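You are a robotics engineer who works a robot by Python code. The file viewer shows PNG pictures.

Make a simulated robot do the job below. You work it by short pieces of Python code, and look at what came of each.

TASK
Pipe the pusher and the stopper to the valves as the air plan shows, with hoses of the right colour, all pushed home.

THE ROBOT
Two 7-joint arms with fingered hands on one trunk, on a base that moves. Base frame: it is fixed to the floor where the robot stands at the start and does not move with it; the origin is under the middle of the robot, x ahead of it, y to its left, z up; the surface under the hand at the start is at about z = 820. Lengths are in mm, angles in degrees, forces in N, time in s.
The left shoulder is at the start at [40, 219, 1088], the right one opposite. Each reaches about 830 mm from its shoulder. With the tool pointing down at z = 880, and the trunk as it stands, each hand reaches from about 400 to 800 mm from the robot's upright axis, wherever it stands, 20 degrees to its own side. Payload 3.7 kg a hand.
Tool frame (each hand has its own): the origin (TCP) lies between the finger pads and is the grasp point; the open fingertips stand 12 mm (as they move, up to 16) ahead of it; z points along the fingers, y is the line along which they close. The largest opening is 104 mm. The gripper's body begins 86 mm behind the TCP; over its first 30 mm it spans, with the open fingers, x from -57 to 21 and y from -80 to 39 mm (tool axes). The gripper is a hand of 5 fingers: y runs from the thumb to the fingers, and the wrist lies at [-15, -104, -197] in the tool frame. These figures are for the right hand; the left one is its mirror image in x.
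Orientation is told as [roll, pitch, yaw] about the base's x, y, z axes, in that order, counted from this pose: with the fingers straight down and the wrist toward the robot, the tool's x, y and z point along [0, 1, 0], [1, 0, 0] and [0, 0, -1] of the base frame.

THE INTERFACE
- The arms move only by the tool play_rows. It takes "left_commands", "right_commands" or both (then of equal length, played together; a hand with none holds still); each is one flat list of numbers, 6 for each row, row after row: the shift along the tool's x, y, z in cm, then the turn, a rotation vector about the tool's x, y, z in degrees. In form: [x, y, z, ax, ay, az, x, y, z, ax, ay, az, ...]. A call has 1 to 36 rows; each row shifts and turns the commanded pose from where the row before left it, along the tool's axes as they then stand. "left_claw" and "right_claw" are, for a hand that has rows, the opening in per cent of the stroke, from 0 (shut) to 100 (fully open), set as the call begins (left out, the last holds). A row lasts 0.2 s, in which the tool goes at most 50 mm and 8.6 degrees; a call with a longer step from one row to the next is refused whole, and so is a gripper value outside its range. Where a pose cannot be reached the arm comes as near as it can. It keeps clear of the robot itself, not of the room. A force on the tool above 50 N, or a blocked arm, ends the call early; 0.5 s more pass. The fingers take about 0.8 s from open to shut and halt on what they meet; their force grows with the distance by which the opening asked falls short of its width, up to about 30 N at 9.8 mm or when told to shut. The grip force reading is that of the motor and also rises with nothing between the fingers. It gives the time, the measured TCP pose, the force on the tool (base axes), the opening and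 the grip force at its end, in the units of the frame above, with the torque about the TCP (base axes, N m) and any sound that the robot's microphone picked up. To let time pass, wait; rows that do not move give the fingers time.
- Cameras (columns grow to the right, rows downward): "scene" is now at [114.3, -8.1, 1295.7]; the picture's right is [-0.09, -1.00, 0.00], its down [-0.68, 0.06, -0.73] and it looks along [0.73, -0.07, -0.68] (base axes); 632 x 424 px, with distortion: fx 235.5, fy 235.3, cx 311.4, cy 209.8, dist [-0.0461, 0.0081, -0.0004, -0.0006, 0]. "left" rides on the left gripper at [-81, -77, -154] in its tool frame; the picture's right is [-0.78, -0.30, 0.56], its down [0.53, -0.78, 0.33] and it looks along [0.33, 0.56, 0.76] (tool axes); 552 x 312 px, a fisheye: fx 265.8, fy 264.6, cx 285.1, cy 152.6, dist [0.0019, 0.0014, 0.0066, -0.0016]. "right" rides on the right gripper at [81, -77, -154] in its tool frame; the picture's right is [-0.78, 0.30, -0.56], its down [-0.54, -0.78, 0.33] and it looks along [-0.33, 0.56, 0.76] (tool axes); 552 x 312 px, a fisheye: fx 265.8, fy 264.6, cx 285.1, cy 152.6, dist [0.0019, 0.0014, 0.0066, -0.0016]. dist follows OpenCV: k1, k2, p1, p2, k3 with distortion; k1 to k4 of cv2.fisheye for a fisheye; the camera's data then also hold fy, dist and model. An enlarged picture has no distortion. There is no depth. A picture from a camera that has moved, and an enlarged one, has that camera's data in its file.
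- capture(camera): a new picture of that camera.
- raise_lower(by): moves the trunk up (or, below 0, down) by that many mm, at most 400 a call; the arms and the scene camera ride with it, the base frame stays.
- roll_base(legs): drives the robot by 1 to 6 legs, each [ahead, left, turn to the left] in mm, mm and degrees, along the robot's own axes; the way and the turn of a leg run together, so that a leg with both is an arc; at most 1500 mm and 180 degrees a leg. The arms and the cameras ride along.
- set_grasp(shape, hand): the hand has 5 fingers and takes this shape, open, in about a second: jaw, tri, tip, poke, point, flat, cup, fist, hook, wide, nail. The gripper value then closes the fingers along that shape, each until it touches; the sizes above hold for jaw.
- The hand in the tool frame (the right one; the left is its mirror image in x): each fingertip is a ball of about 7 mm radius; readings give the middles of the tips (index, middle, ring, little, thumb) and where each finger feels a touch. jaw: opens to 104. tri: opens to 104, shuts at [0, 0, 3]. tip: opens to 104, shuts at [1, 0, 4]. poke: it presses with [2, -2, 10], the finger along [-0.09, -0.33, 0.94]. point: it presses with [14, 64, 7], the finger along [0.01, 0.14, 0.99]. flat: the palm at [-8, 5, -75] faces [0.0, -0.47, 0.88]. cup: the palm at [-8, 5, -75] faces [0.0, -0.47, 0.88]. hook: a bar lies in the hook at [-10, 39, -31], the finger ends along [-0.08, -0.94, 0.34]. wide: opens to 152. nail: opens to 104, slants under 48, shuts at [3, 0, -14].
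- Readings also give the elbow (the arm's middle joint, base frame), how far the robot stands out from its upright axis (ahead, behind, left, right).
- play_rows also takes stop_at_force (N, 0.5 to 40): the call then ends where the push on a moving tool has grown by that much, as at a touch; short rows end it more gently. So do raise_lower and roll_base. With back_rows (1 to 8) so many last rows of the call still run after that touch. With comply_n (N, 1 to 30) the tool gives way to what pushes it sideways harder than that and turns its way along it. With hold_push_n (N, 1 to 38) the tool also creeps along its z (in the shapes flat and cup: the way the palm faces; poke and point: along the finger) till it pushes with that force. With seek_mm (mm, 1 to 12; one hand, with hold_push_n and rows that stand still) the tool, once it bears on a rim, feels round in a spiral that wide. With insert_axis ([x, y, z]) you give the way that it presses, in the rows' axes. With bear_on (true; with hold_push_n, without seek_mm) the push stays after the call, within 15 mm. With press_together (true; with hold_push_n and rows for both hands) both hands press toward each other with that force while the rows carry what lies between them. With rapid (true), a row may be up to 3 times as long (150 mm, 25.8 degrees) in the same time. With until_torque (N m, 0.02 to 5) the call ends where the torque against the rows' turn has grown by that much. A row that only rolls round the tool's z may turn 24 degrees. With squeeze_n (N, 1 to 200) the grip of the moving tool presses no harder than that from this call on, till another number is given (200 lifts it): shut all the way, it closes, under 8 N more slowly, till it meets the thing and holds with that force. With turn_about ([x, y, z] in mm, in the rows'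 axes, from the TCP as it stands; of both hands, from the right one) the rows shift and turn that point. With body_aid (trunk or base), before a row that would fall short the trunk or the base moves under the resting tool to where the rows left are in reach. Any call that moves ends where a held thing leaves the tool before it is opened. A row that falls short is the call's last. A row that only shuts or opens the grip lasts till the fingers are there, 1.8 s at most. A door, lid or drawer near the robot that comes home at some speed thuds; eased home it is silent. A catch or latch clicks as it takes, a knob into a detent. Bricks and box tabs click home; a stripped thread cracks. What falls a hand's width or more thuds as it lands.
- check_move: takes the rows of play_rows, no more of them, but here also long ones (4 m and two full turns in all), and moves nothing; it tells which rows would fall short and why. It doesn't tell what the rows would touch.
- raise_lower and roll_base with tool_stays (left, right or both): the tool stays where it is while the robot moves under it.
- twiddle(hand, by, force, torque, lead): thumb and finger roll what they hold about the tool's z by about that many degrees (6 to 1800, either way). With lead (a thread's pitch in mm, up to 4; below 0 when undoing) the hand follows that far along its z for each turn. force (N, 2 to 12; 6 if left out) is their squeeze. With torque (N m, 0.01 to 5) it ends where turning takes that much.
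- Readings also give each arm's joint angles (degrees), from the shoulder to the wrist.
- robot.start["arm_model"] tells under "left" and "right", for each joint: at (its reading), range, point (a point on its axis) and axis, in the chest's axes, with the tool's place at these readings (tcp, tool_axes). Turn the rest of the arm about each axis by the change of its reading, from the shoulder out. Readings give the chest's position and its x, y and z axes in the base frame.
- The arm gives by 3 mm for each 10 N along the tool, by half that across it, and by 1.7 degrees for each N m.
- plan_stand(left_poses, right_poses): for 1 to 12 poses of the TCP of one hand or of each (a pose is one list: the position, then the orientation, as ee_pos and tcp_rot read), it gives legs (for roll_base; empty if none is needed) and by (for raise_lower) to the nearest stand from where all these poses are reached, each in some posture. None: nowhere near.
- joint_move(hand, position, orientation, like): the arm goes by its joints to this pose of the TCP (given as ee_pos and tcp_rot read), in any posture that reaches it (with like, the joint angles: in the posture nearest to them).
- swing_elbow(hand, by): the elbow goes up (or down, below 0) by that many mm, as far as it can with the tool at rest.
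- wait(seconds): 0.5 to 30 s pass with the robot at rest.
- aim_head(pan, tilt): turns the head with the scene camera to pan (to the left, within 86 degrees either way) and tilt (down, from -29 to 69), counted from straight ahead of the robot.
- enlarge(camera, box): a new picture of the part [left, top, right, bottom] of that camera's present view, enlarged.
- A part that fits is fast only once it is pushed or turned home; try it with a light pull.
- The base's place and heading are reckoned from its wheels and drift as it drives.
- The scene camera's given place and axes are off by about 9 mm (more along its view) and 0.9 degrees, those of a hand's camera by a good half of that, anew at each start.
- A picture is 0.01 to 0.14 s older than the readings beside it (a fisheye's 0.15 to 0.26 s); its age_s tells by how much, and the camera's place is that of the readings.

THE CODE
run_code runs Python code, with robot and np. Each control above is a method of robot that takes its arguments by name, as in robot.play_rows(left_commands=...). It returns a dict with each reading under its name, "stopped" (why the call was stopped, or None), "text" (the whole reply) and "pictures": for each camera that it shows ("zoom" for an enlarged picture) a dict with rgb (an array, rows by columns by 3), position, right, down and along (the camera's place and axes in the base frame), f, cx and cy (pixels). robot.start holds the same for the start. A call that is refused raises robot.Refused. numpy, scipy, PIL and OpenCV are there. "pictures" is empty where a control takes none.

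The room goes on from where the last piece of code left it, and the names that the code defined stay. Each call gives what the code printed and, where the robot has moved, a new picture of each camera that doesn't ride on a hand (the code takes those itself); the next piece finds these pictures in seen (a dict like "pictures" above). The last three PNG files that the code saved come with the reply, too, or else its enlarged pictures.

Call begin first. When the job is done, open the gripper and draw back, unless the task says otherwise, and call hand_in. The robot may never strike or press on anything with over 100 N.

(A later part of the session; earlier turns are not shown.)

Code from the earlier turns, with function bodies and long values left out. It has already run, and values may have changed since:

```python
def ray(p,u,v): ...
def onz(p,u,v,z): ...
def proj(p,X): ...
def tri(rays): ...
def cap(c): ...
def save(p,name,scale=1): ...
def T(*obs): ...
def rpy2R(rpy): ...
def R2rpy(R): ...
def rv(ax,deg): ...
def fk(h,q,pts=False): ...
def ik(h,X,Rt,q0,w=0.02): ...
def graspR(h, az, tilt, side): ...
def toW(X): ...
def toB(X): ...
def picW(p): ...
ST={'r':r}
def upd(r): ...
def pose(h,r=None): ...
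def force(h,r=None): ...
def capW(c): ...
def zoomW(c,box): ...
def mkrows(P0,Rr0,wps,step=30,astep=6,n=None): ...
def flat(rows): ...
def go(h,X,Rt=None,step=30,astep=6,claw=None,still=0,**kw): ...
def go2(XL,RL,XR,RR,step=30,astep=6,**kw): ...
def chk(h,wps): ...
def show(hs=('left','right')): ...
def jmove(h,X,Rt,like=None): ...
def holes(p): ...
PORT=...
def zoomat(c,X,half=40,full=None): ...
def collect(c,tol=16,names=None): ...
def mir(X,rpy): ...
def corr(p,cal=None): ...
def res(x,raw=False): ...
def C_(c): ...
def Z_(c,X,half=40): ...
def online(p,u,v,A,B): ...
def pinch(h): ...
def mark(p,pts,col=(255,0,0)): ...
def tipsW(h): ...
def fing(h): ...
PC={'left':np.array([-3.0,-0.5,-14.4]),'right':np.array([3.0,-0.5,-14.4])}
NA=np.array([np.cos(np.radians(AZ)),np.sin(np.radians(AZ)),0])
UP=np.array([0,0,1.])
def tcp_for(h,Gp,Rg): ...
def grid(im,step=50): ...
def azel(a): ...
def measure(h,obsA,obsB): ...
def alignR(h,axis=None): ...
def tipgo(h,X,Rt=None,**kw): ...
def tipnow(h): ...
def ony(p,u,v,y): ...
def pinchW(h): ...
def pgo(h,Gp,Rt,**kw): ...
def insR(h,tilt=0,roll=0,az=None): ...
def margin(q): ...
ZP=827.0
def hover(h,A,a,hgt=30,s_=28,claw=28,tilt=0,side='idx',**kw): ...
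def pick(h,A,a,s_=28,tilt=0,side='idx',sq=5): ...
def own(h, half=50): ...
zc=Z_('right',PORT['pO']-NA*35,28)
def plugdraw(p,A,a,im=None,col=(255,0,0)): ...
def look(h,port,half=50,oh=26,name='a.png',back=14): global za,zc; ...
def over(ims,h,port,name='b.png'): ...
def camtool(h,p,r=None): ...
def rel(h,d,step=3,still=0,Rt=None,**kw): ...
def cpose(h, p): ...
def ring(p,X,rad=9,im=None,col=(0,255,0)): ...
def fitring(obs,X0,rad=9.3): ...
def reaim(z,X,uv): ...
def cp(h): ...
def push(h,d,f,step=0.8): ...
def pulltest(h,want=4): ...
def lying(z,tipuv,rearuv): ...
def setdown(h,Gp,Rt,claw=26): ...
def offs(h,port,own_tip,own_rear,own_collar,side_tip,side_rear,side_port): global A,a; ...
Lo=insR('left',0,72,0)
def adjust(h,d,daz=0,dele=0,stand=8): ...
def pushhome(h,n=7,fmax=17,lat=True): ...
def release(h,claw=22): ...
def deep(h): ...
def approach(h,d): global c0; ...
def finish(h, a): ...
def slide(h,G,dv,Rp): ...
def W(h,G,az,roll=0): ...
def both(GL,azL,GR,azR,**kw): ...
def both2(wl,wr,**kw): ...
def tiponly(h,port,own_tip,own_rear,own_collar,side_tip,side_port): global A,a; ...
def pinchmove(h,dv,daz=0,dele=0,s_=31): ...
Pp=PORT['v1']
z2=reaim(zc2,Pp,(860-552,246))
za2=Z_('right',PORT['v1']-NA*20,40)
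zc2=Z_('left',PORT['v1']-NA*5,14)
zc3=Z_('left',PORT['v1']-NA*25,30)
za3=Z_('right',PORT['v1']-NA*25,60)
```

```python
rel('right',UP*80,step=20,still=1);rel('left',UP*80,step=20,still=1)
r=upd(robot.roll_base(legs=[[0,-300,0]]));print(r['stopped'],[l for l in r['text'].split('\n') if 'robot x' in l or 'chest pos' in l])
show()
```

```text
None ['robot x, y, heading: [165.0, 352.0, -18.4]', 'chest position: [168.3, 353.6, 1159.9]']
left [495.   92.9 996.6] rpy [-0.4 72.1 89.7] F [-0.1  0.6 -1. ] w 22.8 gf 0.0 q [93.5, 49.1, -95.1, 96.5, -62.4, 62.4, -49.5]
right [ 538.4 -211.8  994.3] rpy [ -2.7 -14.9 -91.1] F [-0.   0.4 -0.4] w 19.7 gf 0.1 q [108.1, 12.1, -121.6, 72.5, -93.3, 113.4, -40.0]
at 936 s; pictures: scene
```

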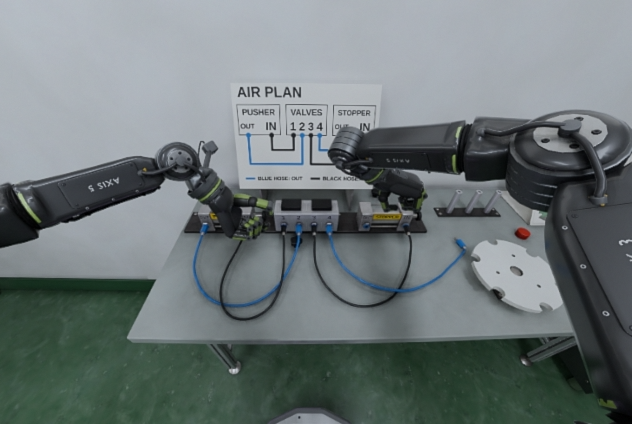

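```python
z1=Z_('scene',np.array([560,-450,827.]),45);save(z1,'a.png')
z2=Z_('scene',PORT['sO'],22);save(ring(z2,PORT['sO'],im=ring(z2,PORT['v4']-NA*0)),'b.png')
print(proj(z2,PORT['sO']))
```

```text
[[313.8 206.4]]
at 936 s; pictures: a.png, b.png
```

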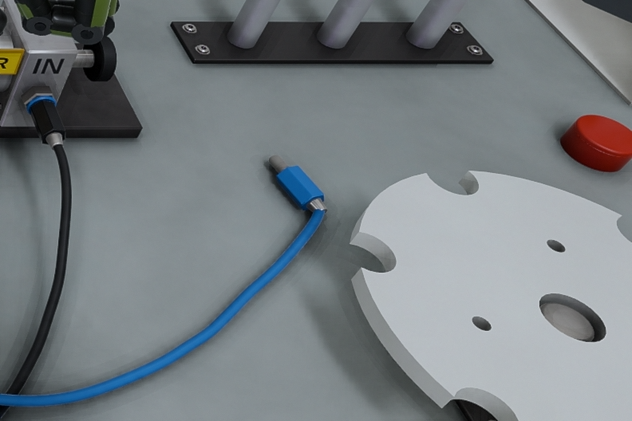

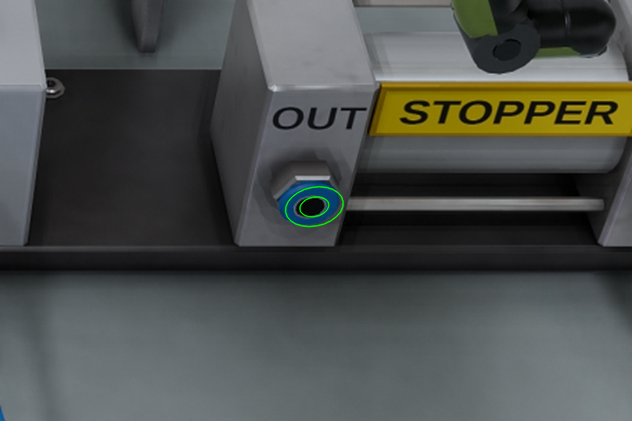

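```python
print(holes(z2))
A,a=lying(z1,(273,159),(322,209))
for uv in [(350,243),(362,212),(385,187),(425,173),(355,272),(476,171),(380,340)]: print(uv,onz(z1,*uv,849.))
for uv in [(310,232),(260,280),(210,335),(120,383),(10,400)]: print('hose',onz(z1,*uv,825.))
G=A-a*28;print('G',G)
print(PC)
Rg=graspR('right',azel(a)[0],0,'idx');print(Rg)
print(chk('right',[(G+UP*35-Rg@PC['right'],Rg),(G-Rg@PC['right'],Rg)]))
```

```text
[(np.float64(309.6225045372051), np.float64(206.58439201451907), 33.12416458129883)]
tip [ 602.8 -444.8  827. ] rear [ 559.8 -457.4  827. ] len 44.7 az 16.3
(350, 243) [ 515.9 -442.5  849. ]
(362, 212) [ 540.  -462.5  849. ]
(385, 187) [ 560.7 -488.2  849. ]
(425, 173) [ 573.1 -521.1  849. ]
(355, 272) [ 494.6 -434.6  849. ]
(476, 171) [ 575.5 -556.   849. ]
(380, 340) [ 448.7 -425.   849. ]
hose [ 542.4 -441.9  825. ]
hose [ 504.9 -392.7  825. ]
hose [ 465.6 -345.3  825. ]
hose [ 433.7 -280.9  825. ]
hose [ 422.3 -215.2  825. ]
G [ 577.  -452.4  827. ]
{'left': array([ -3. ,  -0.5, -14.4]), 'right': array([  3. ,  -0.5, -14.4])}
[[ 1.   0.3  0. ]
 [ 0.3 -1.   0. ]
 [ 0.   0.  -1. ]]
every row is in reach
right fingertips at the last pose, as now bent (base frame): [[571.0, -278.0, 824.0], [560.0, -257.0, 859.0], [544.0, -253.0, 866.0], [533.0, -252.0, 873.0], [571.0, -243.0, 826.0]]
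at 936 s; pictures: scene
```

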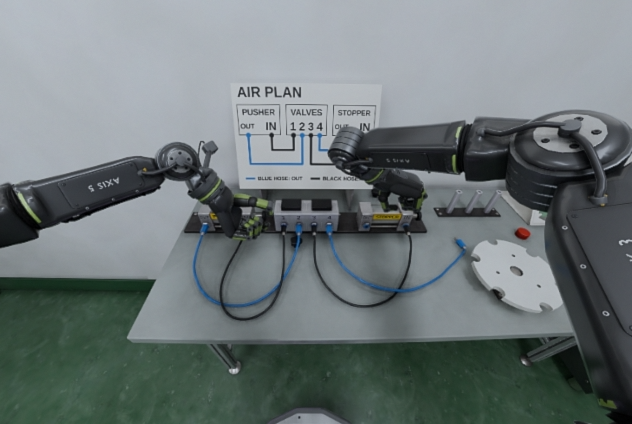

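```python
Ap,ap=A.copy(),a.copy()
Xh=G+UP*110-Rg@PC['right']
go('right',np.array([540,-330,990.]),Rg,step=25,astep=4,claw=24)
go('right',G+UP*70-Rg@PC['right'],Rg,step=20,still=2);upd(robot.wait(seconds=0.5));show();fing('right')
za=Z_('right',G,60);save(za,'a.png')
zs=Z_('scene',G+UP*60,40);save(zs,'b.png')
zl=Z_('left',G+UP*70,30);save(zl,'c.png')
```

```text
left [494.3  89.2 997.7] rpy [-0.6 71.8 89.6] F [-0.1 -0.2  0.1] w 22.8 gf 0.0 q [93.6, 49.0, -95.1, 96.5, -62.4, 62.5, -49.5]
right [ 575.4 -452.   881.6] rpy [ -0.2  -0.1 -73.6] F [ 0.1 -0.1 -0.2] w 23.9 gf 0.1 q [100.2, 46.5, -123.8, 73.0, -113.2, 74.8, -72.2]
tips [2.6, 18.2, -13.7] [2.0, -19.7, -15.0] touch None
at 942 s; pictures: scene, a.png, b.png, c.png
```

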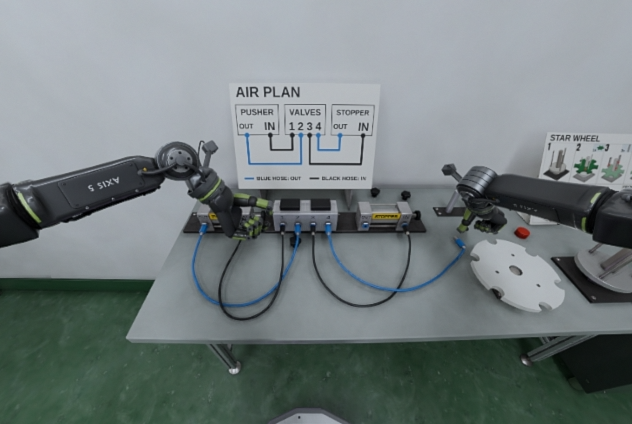

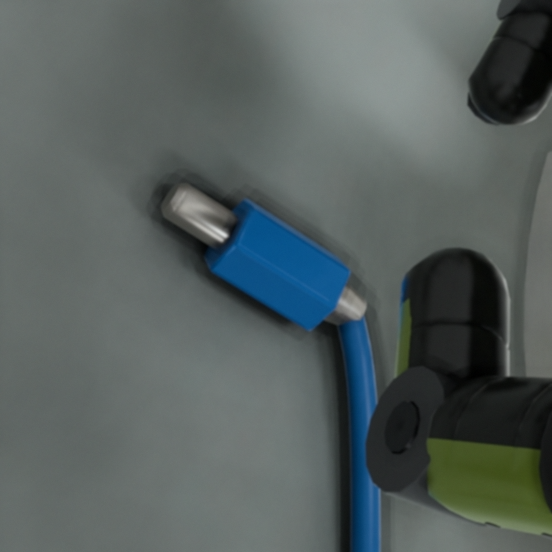

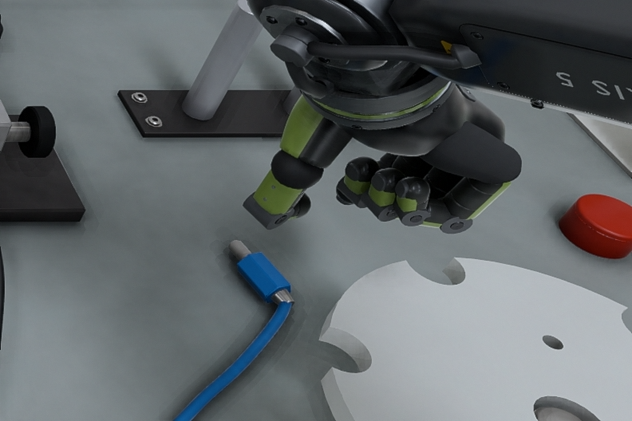

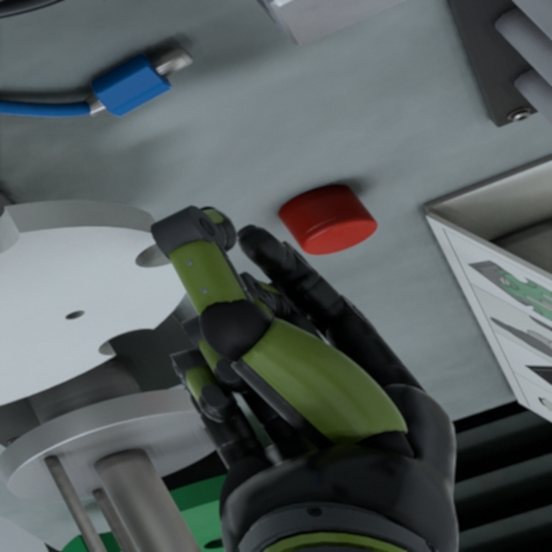

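```python
P,R_=pose('right')
def onx(z,uv,x):
    o,d=ray(z,*uv);ot=R_.T@(o-P);dt=R_.T@d;t=(x-ot[0])/dt[0];return ot+dt*t
print('little DIP',onx(zs,(415,218),-43),'little PIP',onx(zs,(455,226),-48),'ring DIP',onx(zs,(385,214),-32),'mid DIP',onx(zs,(345,198),-15),'thumb IP',onx(zs,(270,222),-7))
print(ST['r']['right_fingertips'])
tips=[P+R_@np.array(t) for t in ST['r']['right_fingertips']];print(proj(zs,np.array(tips)))
A,a=lying(za,(171,196),(362,311))
G=A-a*28;Rg=graspR('right',azel(a)[0],0,'idx')
for uv in [(320,338),(340,297),(370,273),(410,261),(465,258),(322,378)]:
    q=onz(zs,*uv,849.);print(q,Rg.T@(q-(G-Rg@PC['right'])))
```

```text
little DIP [-43.   -0.5 -44.4] little PIP [-48.   25.7 -36. ] ring DIP [-32.   -3.6 -36.8] mid DIP [-15.  -10.9 -33.7] thumb IP [ -7.  -42.2 -15.7]
[[2.6, 18.2, -13.7], [-9.5, -3.5, -47.6], [-25.1, -7.0, -55.7], [-36.1, -7.5, -62.4], [2.0, -19.7, -15.0]]
[[344.9 190.7]
 [361.  169.6]
 [387.6 180.5]
 [411.4 186.4]
 [291.  203.1]]
tip [ 604.  -443.3  827. ] rear [ 555.8 -455.6  827. ] len 49.7 az 14.3
[ 517.  -443.2  849. ] [-51.9 -22.1 -36.4]
[ 545.5 -469.   849. ] [-30.6   9.9 -36.4]
[ 563.3 -495.5  849. ] [-20.   40.  -36.4]
[ 572.7 -523.7  849. ] [-17.8  69.6 -36.4]
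[ 575.6 -557.2  849. ] [-23.3 102.8 -36.4]
[ 491.1 -431.   849. ] [-74.  -40.4 -36.4]
at 942 s; pictures: none, as the robot has not moved
```

```python
for uv in [(243,38),(335,38),(425,38),(190,62),(492,62)]: print('peg',onz(z1,*uv,826.))
print('plate corner',onz(z1,141,125,830.))
for zz_ in (860,865): print('stop knob',onz(z1,98,58,zz_))
Rt=graspR('right',azel(a)[0],-18,'idx');Gt=A-a*7
def pts(Gp,Rt):
    X=Gp-Rt@PC['right']
    return {k:(X+Rt@np.array(v,float)).round(0) for k,v in dict(cam=[81,-77,-154],body1=[21,39,-100],body2=[21,-80,-100],litPIP=[-46,26,-36],ringPIP=[-30,27,-31],idxPIP=[10,55,-45],wrist=[-15,-104,-197]).items()}
print(pts(Gt,Rt));print(pts(Gt+a*40,Rt));print(pts(Gt+a*40,Rg))
print(chk('right',[(Gt+UP*35-Rt@PC['right'],Rt),(Gt-Rt@PC['right'],Rt),(Gt+a*40-Rt@PC['right'],Rt),(Gt+a*20-Rg@PC['right'],Rg)]))
save(Z_('scene',np.array([720,-380,860.]),60),'a.png')
```

```text
peg [ 727.8 -479.4  826. ]
peg [ 729.6 -551.9  826. ]
peg [ 731.4 -623.1  826. ]
peg [ 699.7 -426.9  826. ]
peg [ 705.3 -659.5  826. ]
plate corner [ 629.9 -362.9  830. ]
stop knob [ 665.9 -335.   860. ]
stop knob [ 660.5 -331.5  865. ]
{'cam': array([ 691., -342.,  936.]), 'body1': array([ 648., -473.,  903.]), 'body2': array([ 618., -358.,  903.]), 'litPIP': array([ 564., -481.,  863.]), 'ringPIP': array([ 577., -479.,  853.]), 'idxPIP': array([ 625., -495.,  854.]), 'wrist': array([ 608., -335., 1006.])}
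{'cam': array([ 729., -332.,  936.]), 'body1': array([ 687., -463.,  903.]), 'body2': array([ 657., -348.,  903.]), 'litPIP': array([ 603., -471.,  863.]), 'ringPIP': array([ 616., -469.,  853.]), 'idxPIP': array([ 664., -485.,  854.]), 'wrist': array([ 647., -326., 1006.])}
{'cam': array([ 691., -342.,  967.]), 'body1': array([ 662., -469.,  913.]), 'body2': array([ 632., -354.,  913.]), 'litPIP': array([ 594., -473.,  849.]), 'ringPIP': array([ 609., -470.,  844.]), 'idxPIP': array([ 655., -488.,  858.]), 'wrist': array([ 592., -340., 1010.])}
right hand would fall short: row 3 (row 3: the arm is stretched; short by 27.0 mm and 0.0 degrees; another posture of the arm reaches the last pose; with body_aid the robot looks for a place from which the rows are in reach)
right fingertips at the last pose, as now bent (base frame): [[609.0, -280.0, 827.0], [599.0, -257.0, 862.0], [583.0, -253.0, 869.0], [572.0, -251.0, 876.0], [611.0, -241.0, 829.0]]
at 942 s; pictures: scene, a.png
```

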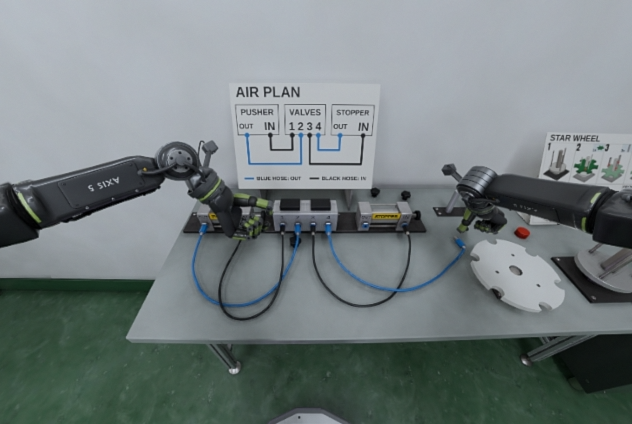

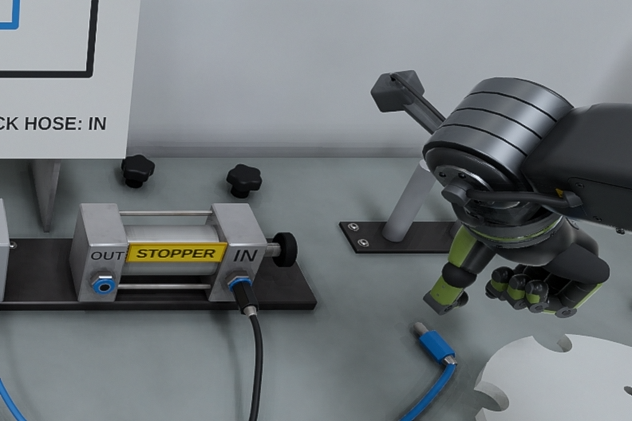

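```python
r=upd(robot.raise_lower(by=-70,tool_stays='both'));print(r['stopped']);show()
Rt2=graspR('right',azel(a)[0],-4,'idx')
c=chk('right',[(Gt+UP*35-Rt@PC['right'],Rt),(Gt-Rt@PC['right'],Rt),(Gt+a*42-Rt2@PC['right'],Rt2)]);print(c)
if c.startswith('every'):
    go('right',Gt+UP*32-Rt@PC['right'],Rt,step=10,astep=3,claw=18,still=2);upd(robot.wait(seconds=0.5));show(['right']);fing('right')
    za=Z_('right',G,60);save(za,'a.png')
    zs=Z_('scene',G+UP*30,30);save(zs,'b.png')
```

```text
None
left [494.5  89.3 997.8] rpy [-0.6 71.8 89.6] F [-0.4  0.5 -0.3] w 22.8 gf 0.1 q [100.5, 48.3, -92.5, 94.9, -58.1, 69.4, -46.7]
right [ 575.1 -452.5  882. ] rpy [ -0.2  -0.1 -73.7] F [-0.5  0.3 -0.1] w 23.9 gf 0.2 q [108.0, 47.8, -122.8, 75.0, -110.5, 81.1, -77.0]
every row is in reach
right fingertips at the last pose, as now bent (base frame): [[632.0, -281.0, 826.0], [624.0, -258.0, 862.0], [609.0, -254.0, 870.0], [598.0, -252.0, 878.0], [634.0, -242.0, 828.0]]
right [ 588.6 -448.1  847.6] rpy [-17.9   0.3 -75.4] F [-0.3 -0.3 -0.1] w 18.4 gf 0.1 q [96.6, 30.1, -123.0, 44.7, -102.3, 88.2, -95.2]
tips [3.0, 15.9, -13.2] [3.2, -17.4, -14.8] touch None
at 947 s; pictures: scene, a.png, b.png
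```

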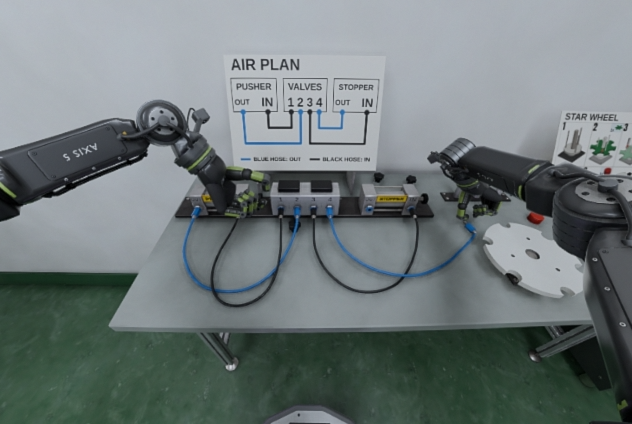

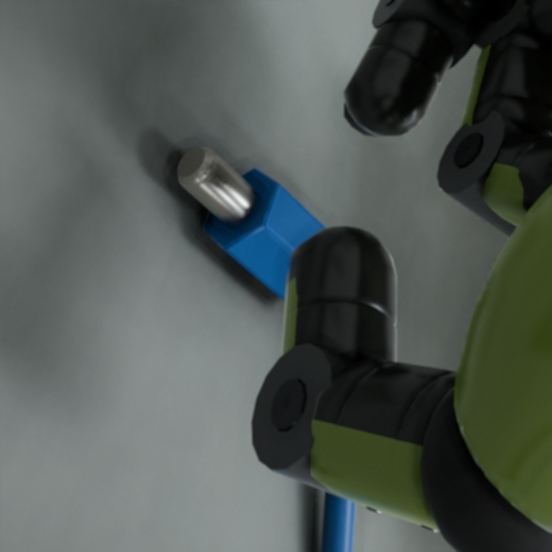

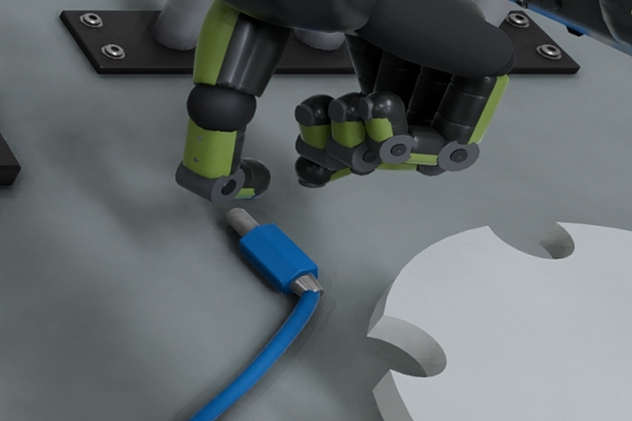

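```python
A2=onz(za,192,163,ZP);print(A2,A, onz(zs,232,212,ZP))
A=A2;Gt=A-a*5.5;Xg=Gt-Rt@PC['right']
go('right',Xg+UP*9,Rt,step=6,still=2)
r=go('right',Xg-UP*3,Rt,step=1.0,stop_at_force=1.5)
print('pinch',pinchW('right'),'want',Gt,force('right'));fing('right')
zs=Z_('scene',G+UP*10,30);save(zs,'b.png');za=Z_('right',G,60);save(za,'a.png')
```

```text
[ 603.4 -447.1  827. ] [ 602.7 -443.7  827. ] [ 604.3 -445.3  827. ]
STOPPED: stopped in row 10 (right hand): the force on the tool changed by as much as was asked; the commanded pose now lies on the row's line, as far along as the tool got
pinch [ 598.5 -448.7  829. ] want [ 598.1 -448.5  827. ] [-0.3 -0.2  0.8]
tips [3.0, 17.2, -14.4] [3.2, -17.4, -14.8] touch None
at 951 s; pictures: scene, b.png, a.png
```

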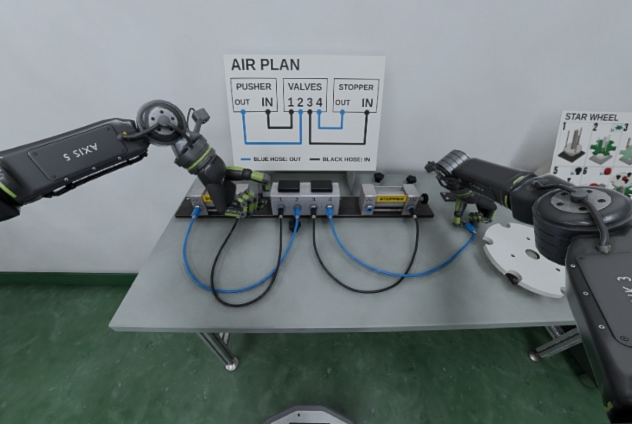

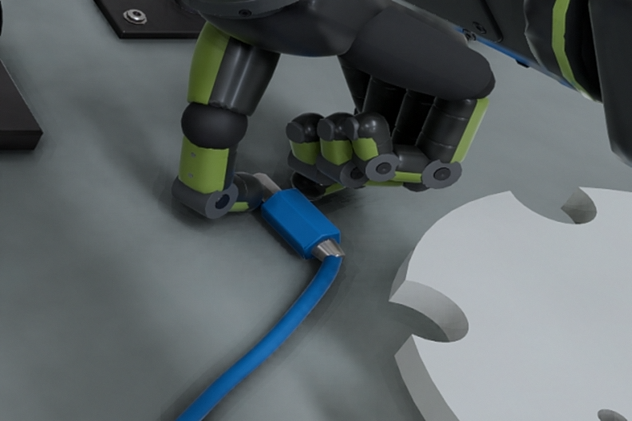

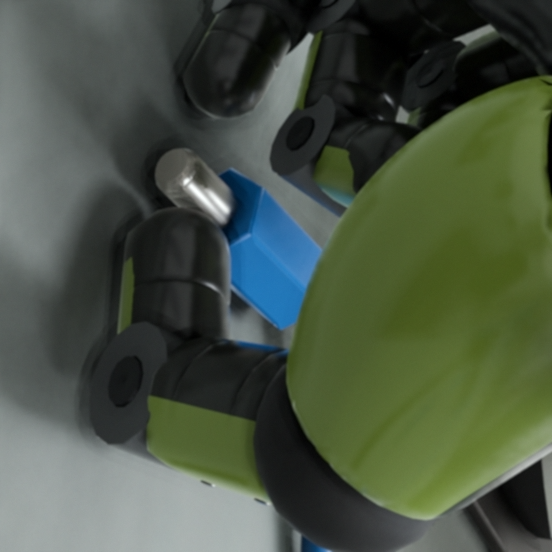

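```python
upd(robot.play_rows(right_commands=[0]*6*8,right_claw=0,squeeze_n=6));show(['right']);fing('right')
za=Z_('right',G,60);save(za,'a.png')
if ST['r']['right_gripper_width']>1.5 and ST['r'].get('right_touch'):
    Gp=pinchW('right')+a*44+UP*2
    go('right',Gp-Rt2@PC['right'],Rt2,step=5,astep=1.6,still=2,stop_at_force=5);show(['right']);fing('right')
    zs=Z_('scene',G+a*30+UP*10,30);save(zs,'b.png');za=Z_('right',G+a*40,60);save(za,'c.png')
```

```text
right [ 591.1 -449.7  815.7] rpy [-18.1  -0.2 -75.8] F [-0.1 -0.1  0.4] w 5.1 gf 3.1 q [92.1, 27.9, -123.0, 39.5, -102.5, 85.4, -95.6]
tips [3.5, 7.7, -13.7] [3.5, -12.1, -15.0] touch [[3.8, 1.2, -14.4], None, None, None, [2.7, -6.0, -14.3]]
right [ 636.9 -436.8  816.5] rpy [ -3.9   0.1 -75.9] F [ 0.3 -0.   0.2] w 5.1 gf 3.3 q [92.3, 28.8, -120.4, 40.6, -104.0, 75.7, -87.3]
tips [3.5, 7.7, -13.7] [3.8, -11.8, -14.6] touch [[4.3, 2.2, -13.7], None, None, None, [3.2, -5.8, -14.0]]
at 956 s; pictures: scene, a.png, b.png, c.png
```

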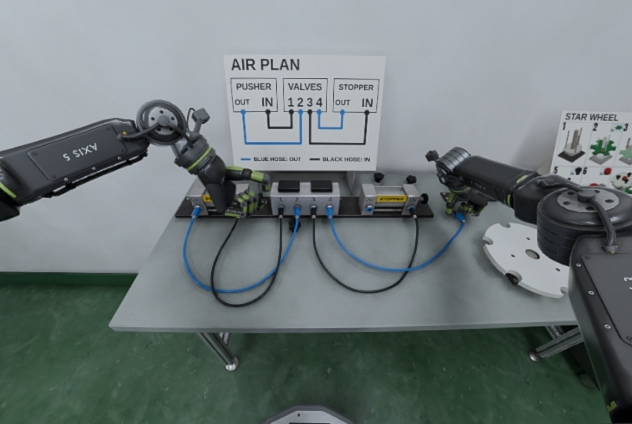

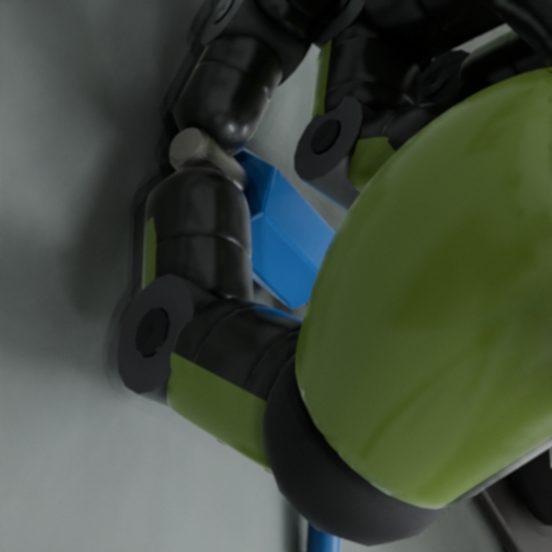

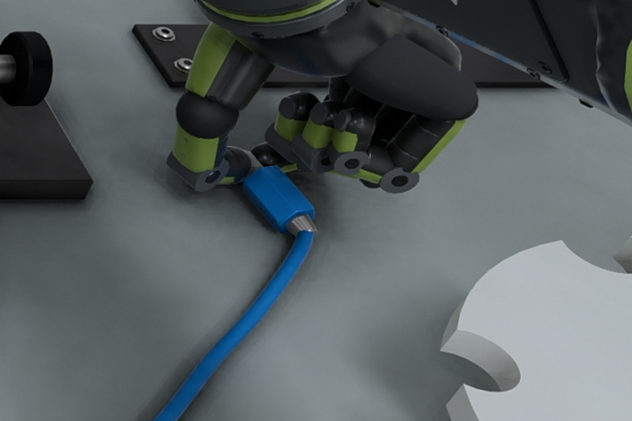

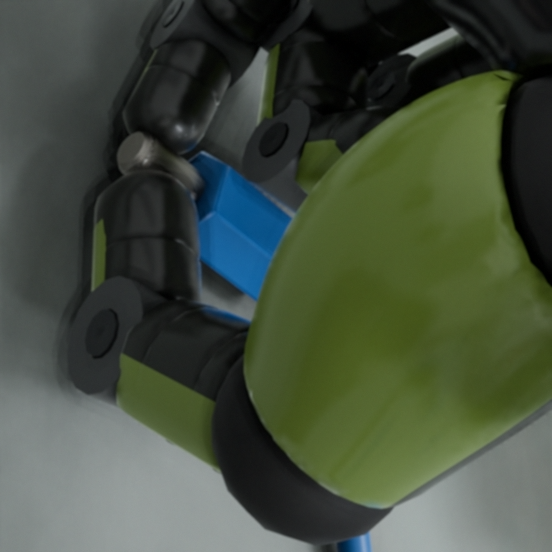

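```python
rel('right',-UP*2.5,step=1,stop_at_force=1.5)
upd(robot.play_rows(right_commands=[0]*6*5,right_claw=22))
rel('right',UP*35,step=8,still=2);upd(robot.wait(seconds=0.8));show(['right'])
zs=Z_('scene',G+a*30+UP*10,30);save(zs,'b.png');za=Z_('right',G+a*40,60);save(za,'a.png')
```

```text
right [ 637.5 -436.7  849.1] rpy [ -3.9   0.1 -75.9] F [-0.   0.6 -0.1] w 23.5 gf 0.1 q [95.9, 29.9, -120.0, 42.8, -103.9, 78.6, -88.3]
at 961 s; pictures: scene, b.png, a.png
```

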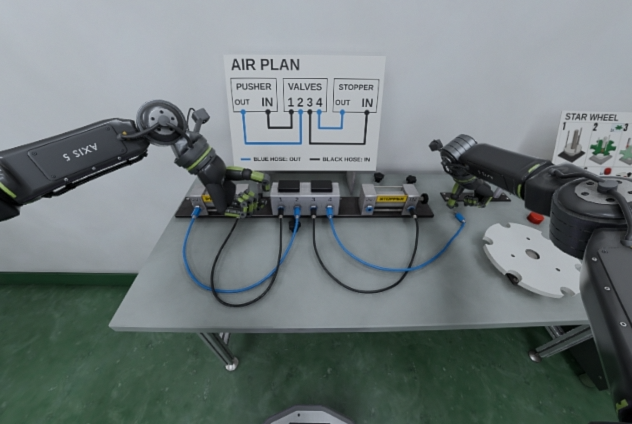

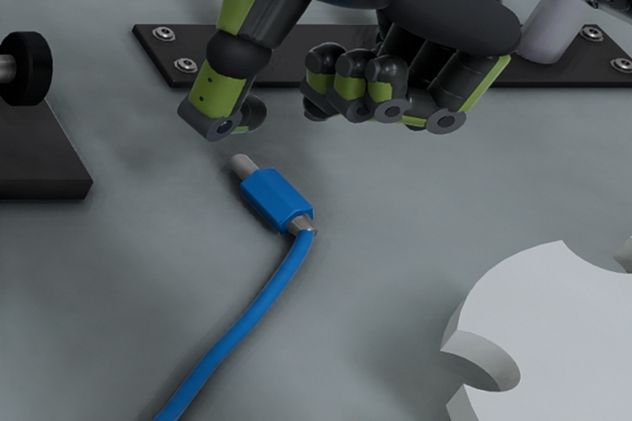

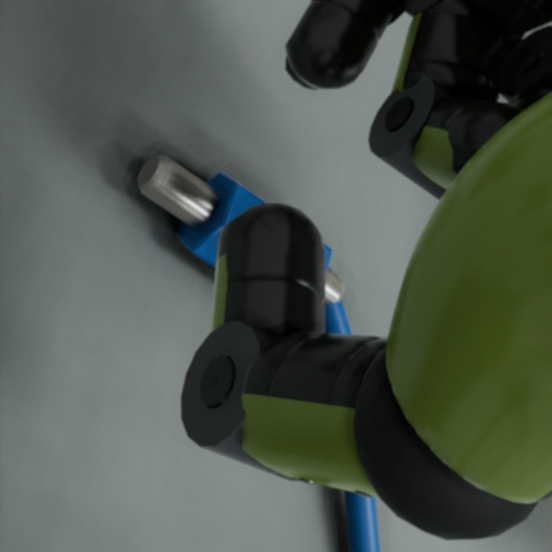

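```python
A,a=lying(za,(149,172),(339,289));print(lying(zs,(236,159),(310,230)))
za=hover('right',A,a,hgt=35,claw=26);save(za,'a.png');print(proj(za,A))
```

```text
tip [ 645.4 -434.2  827. ] rear [ 596.5 -446.9  827. ] len 50.6 az 14.6
tip [ 646.6 -435.2  827. ] rear [ 602.2 -446.4  827. ] len 45.8 az 14.2
(array([ 647.2, -435. ,  827. ]), array([1. , 0.2, 0. ]))
right [ 613.1 -444.4  847.9] rpy [  0.1   0.  -75.4] F [ 0.1 -0.3  0.2] w 27.2 gf 0.0 q [100.2, 39.2, -121.5, 60.3, -108.1, 76.7, -78.5]
[[124.4 173.1]]
at 963 s; pictures: scene, a.png
```

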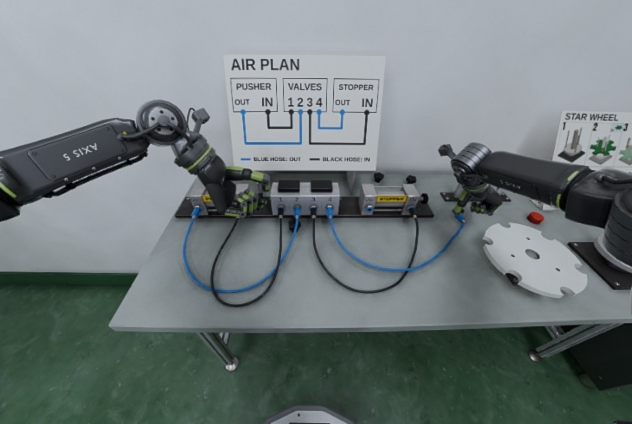

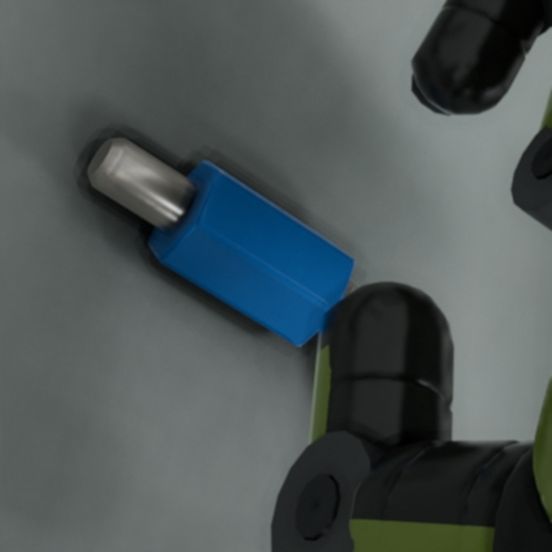

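```python
A=onz(za,102,160,ZP);print(A)
ok=pick('right',A,a,s_=28);print(ok,deep('right'))
za=Z_('right',pinchW('right')+a*5,70);save(za,'a.png')
zs=Z_('scene',pinchW('right'),30);save(zs,'b.png')
```

```text
[ 647.4 -433.8  827. ]
STOPPED: stopped in row 8 (right hand): the force on the tool changed by as much as was asked; the commanded pose now lies on the row's line, as far along as the tool got
touch: pinch [ 619.6 -442.1  828.6] want [ 620.3 -440.8  827. ]
tips [2.2, 20.8, -13.9] [1.3, -21.5, -15.2] touch [[6.3, 16.4, -6.5], None, None, None, None]
[ 619.6 -441.8  828.7] [-0.2  0.1  2.2]
tips [2.2, 20.8, -13.9] [1.3, -21.5, -15.2] touch [[6.2, 17.1, -6.5], None, None, None, None]
shut [ 620.2 -440.9  828.2] 13.3 4.9
tips [3.5, 12.7, -14.1] [1.5, -14.6, -15.2] touch [[4.6, 10.2, -13.8], None, None, None, [1.9, -9.5, -13.0]]
lift [ 618.5 -440.4  836.1] 12.3 5.6
tips [3.5, 12.7, -14.1] [1.5, -14.6, -15.2] touch [[3.2, 8.1, -16.7], None, None, None, [1.7, -9.5, -12.7]]
True True
at 970 s; pictures: scene, a.png, b.png
```

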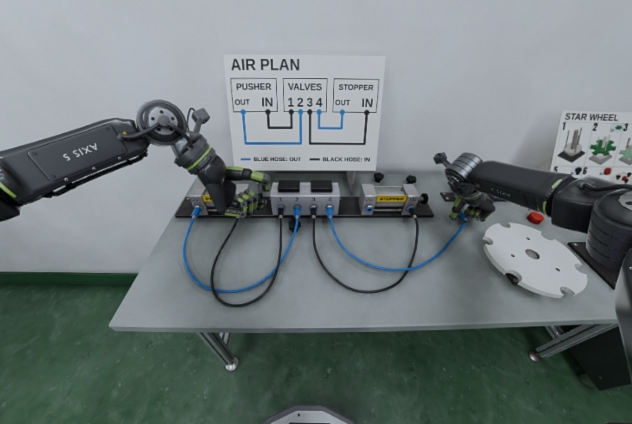

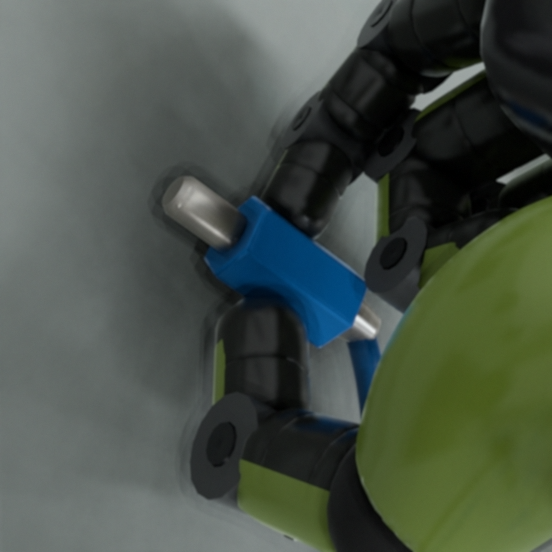

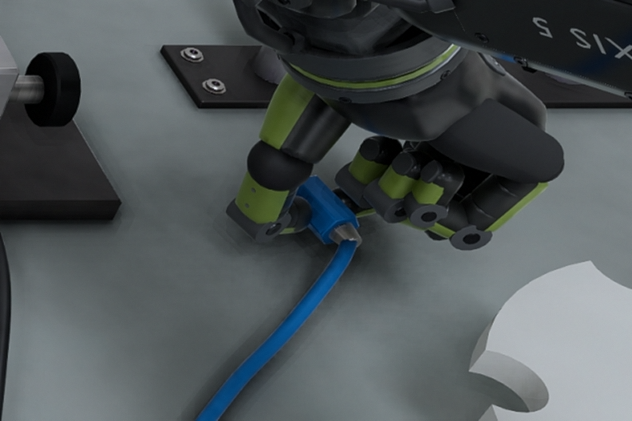

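```python
upd(robot.play_rows(right_commands=[0]*6*4,right_claw=0,squeeze_n=13));fing('right')
print(Lo if not isinstance(Lo,np.ndarray) else Lo.round(2), pose('left')[1].round(2))
wps=[W('right',np.array([605,-432,895.]),10,0),W('right',np.array([555,-385,905.]),4,6),W('right',np.array([550,-280,908.]),1.3,18),W('right',np.array([550,-175,895.]),1.3,30),W('right',PORT['sO']-NA*45,1.3,32),W('right',PORT['sO']-NA*10,1.3,32)]
c=chk('right',wps);print(c)
if c.startswith('every'):
    for X,Rr in wps[:3]:
        r=go('right',X,Rr,step=12,astep=2.5)
        print(pinchW('right'),force('right'),ST['r']['right_gripper_width'])
    upd(robot.wait(seconds=0.5));fing('right')
    save(Z_('right',pinchW('right')+NA*5,70),'a.png')
```

```text
tips [4.6, 10.7, -14.3] [3.5, -14.9, -14.6] touch [[3.9, 6.9, -14.5], None, None, None, [2.4, -10.0, -13.0]]
[[-1.   0.   0. ]
 [ 0.   0.3 -0.9]
 [ 0.  -0.9 -0.3]] [[-1.   0.   0. ]
 [ 0.   0.3 -0.9]
 [-0.  -0.9 -0.3]]
every row is in reach
right fingertips at the last pose, as now bent (base frame): [[683.0, 2.0, 859.0], [667.0, -5.0, 904.0], [651.0, -3.0, 910.0], [639.0, -1.0, 916.0], [688.0, 23.0, 874.0]]
[ 606.1 -432.   896.2] [0.2 0.2 0.4] 10.0
[ 557.5 -382.4  904.3] [0.6 0.3 0.4] 10.0
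[ 549.4 -279.9  907.3] [1.1 0.1 0.9] 10.0
tips [4.6, 10.7, -14.3] [2.7, -14.0, -14.0] touch [[4.2, 6.4, -15.3], None, None, None, [3.5, -7.9, -12.4]]
at 978 s; pictures: scene, a.png
```

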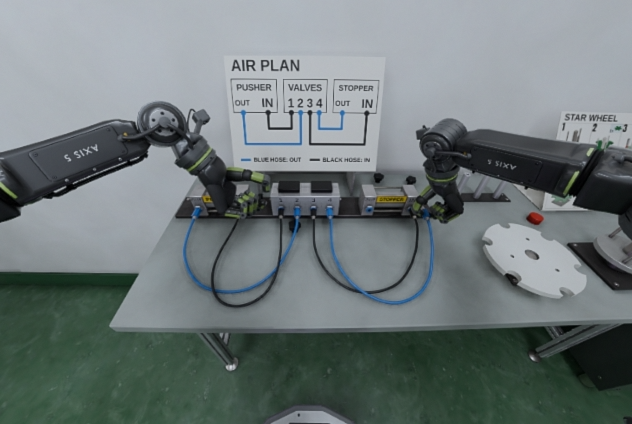

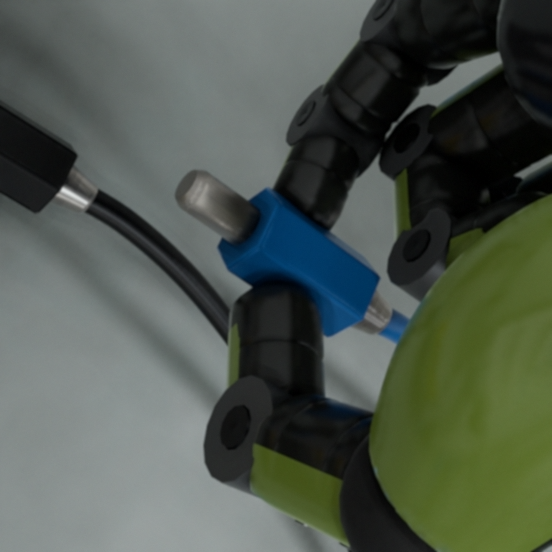

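```python
go('left',np.array([500,60,935.]),Lo,step=15,astep=3,still=1)
for X,Rr in [wps[3],W('right',PORT['sO']-NA*45,1.3,32)]:
    r=go('right',X,Rr,step=10,astep=2.5,still=1)
    print(pinchW('right'),force('right'),ST['r']['right_gripper_width'])
upd(robot.wait(seconds=0.8));fing('right');show()
look('right','sO',back=24,oh=30)
print(proj(za,PORT['sO']),proj(zc,PORT['sO']))
```

```text
[ 550.3 -172.9  896. ] [0.9 0.6 0.6] 10.1
[ 565.3 -158.7  864.7] [-0.2  0.6 -1.3] 10.1
tips [4.6, 11.8, -13.6] [3.8, -13.7, -15.1] touch [[4.8, 7.4, -15.6], None, None, None, [3.3, -9.3, -13.9]]
left [500.2  62.8 935.2] rpy [-0.4 71.9 89.6] F [ 0.3  0.1 -0. ] w 22.8 gf 0.0 q [93.8, 44.7, -94.7, 95.1, -63.3, 61.6, -46.4]
right [ 560.8 -152.3  852.3] rpy [  0.   32.  -88.6] F [-0.  -0.6 -0.2] w 10.1 gf 13.3 q [96.7, 29.5, -105.0, 75.7, -85.2, 83.6, -46.3]
[[112.4 169.2]] [[340.7 215.1]]
at 984 s; pictures: scene, a.png
```

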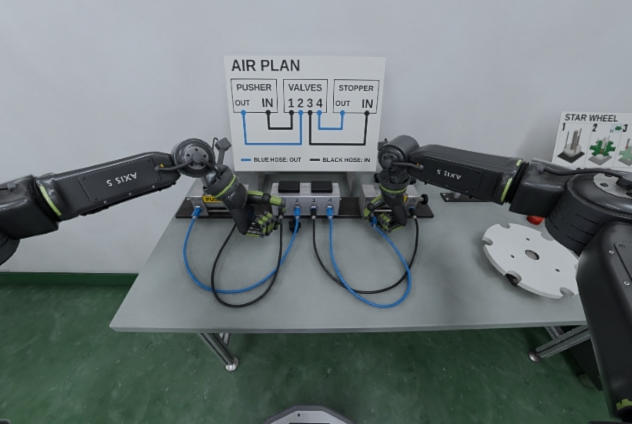

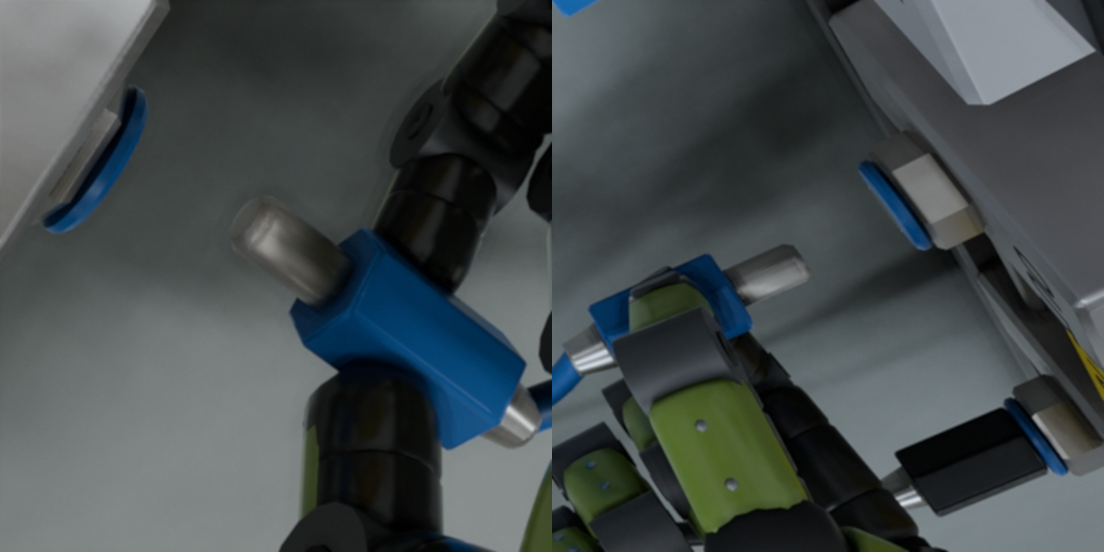

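```python
d=offs('right','sO',(252,222),(524,425),(95,160),(249,261),(22,361),(338,208));print(d,azel(a))
```

```text
pred own [101.5 162.4] pred side [340.7 215.1]
reaim deg 0.28
reaim deg 0.2
tip [ 590.1 -162.6  864.5] [0.1 0.1] rear [ 542.8 -160.3  864.3] [0.5 0.5] len 47.4 az,el (-2.8, 0.2) in hand [ 29.    2.9 -16.2] [100.   6.  -4.]
tip-port (n,t,z) [-18.7  -3.6  -0.3]
[-18.7  -3.6  -0.3] (-2.8, 0.2)
at 984 s; pictures: a.png
```

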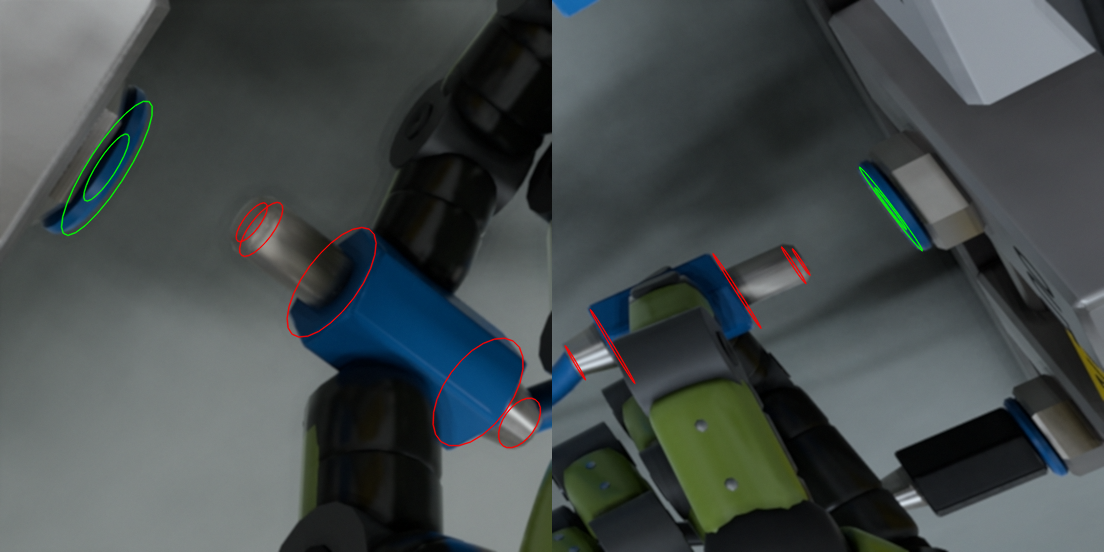

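```python
adjust('right',d,daz=3.5,dele=0,stand=6);upd(robot.wait(seconds=0.5))
look('right','sO',back=24,oh=30);fing('right')
```

```text
tips [4.6, 11.8, -13.6] [3.8, -13.7, -15.1] touch [[5.3, 7.4, -15.3], None, None, None, [3.7, -9.7, -13.8]]
at 987 s; pictures: scene, a.png
```

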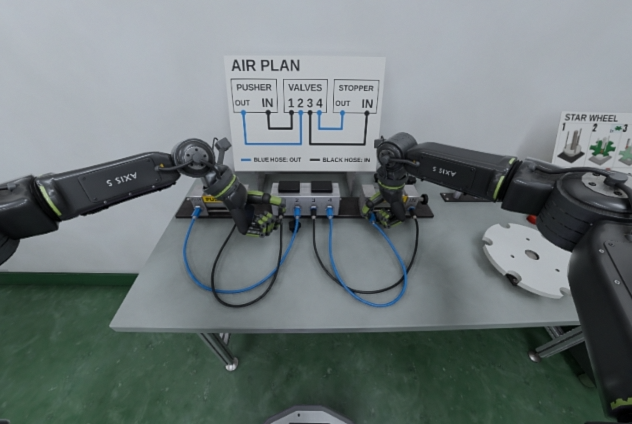

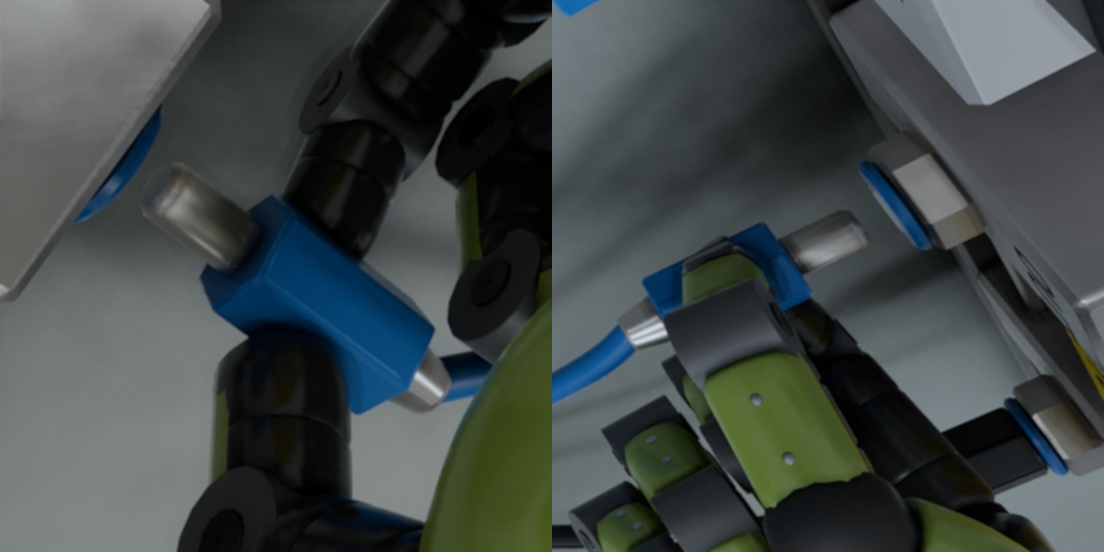

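```python
d=offs('right','sO',(158,185),(435,391),(110,152),(309,226),(75,331),(338,208));print(d,azel(a))
```

```text
pred own [115.3 152.5] pred side [340.7 214.8]
reaim deg 0.22
reaim deg 0.2
tip [ 602.8 -158.9  865.2] [0.2 0.2] rear [ 554.4 -159.4  864.3] [1. 1.] len 48.3 az,el (0.6, 1.1) in hand [ 29.    1.6 -16.2] [100.   6.  -5.]
tip-port (n,t,z) [-5.9 -0.2  0.5]
[-5.9 -0.2  0.5] (0.6, 1.1)
at 987 s; pictures: a.png
```

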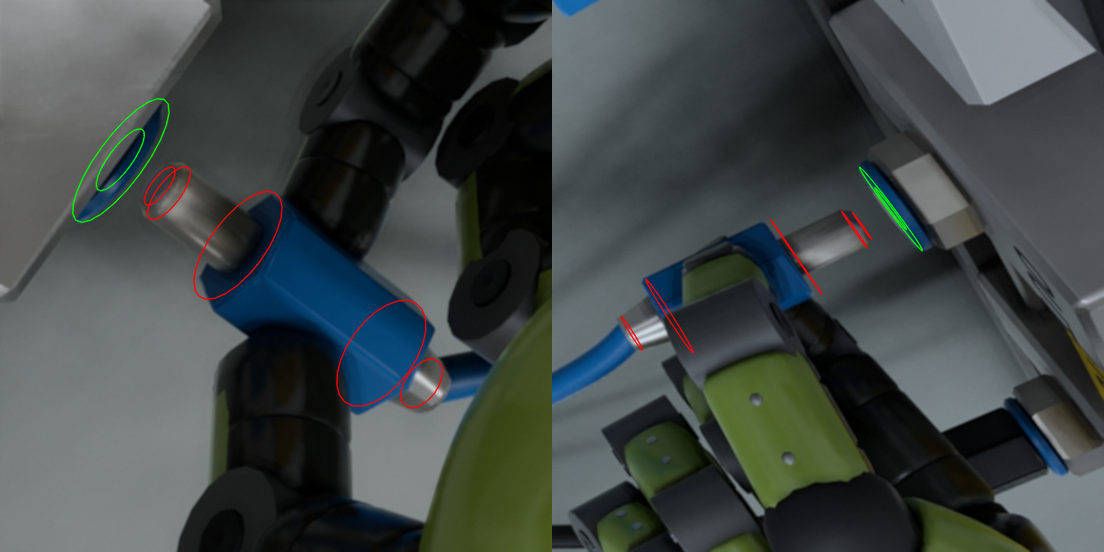

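```python
dep=approach('right',d)
look('right','sO',back=24,oh=30,name='b.png')
if dep>2.2:
    s=finish('right',a);print('snap',s)
    look('right','sO',back=24,oh=30)
```

```text
STOPPED: stopped in row 10 (right hand): the force on the tool changed by as much as was asked; the commanded pose now lies on the row's line, as far along as the tool got
moved [10.   2.2 -1.6] depth 4.2 F [-1.  -0.3  0. ]
tips [2.2, 11.0, -14.3] [3.2, -14.1, -15.0] touch [[4.0, 6.7, -14.9], None, None, None, [3.3, -8.5, -12.8]]
moved [13.5 -0.2 -1.8] F [-5.1 -1.7 -0.5] w 9.6 13.1 []
tips [2.2, 11.0, -14.3] [2.8, -14.2, -14.9] touch [[3.1, 6.6, -15.4], None, None, None, [0.8, -9.3, -13.4]]
tips [5.4, 11.4, -13.7] [2.3, -13.0, -16.3] touch [[3.6, 6.9, -14.8], None, None, None, [2.1, -8.5, -13.9]]
moved [15.1 -0.2 -1.6] F [-5.9 -2.2 -1.3] w 9.0 21.6 []
moved [16.2  0.2 -2.4] F [-8.9 -1.4  0. ] w 9.0 21.6 []
moved [16.8  1.4 -1.7] F [-11.2  -1.4   0.1] w 8.9 22.0 []
moved [17.5  0.1 -2.1] F [-16.   -1.4   1.5] w 8.9 21.5 []
moved [20.   1.8 -2.5] F [-14.6  -1.    1. ] w 8.3 21.3 []
moved [20.4  1.8 -2.5] F [-17.2  -1.7   0.9] w 8.4 21.9 []
tips [4.0, 11.3, -14.6] [0.0, -12.7, -16.2] touch [[4.4, 7.8, -14.8], None, None, None, [0.1, -7.8, -14.0]]
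snap 0
at 1003 s; pictures: scene, b.png, a.png
```

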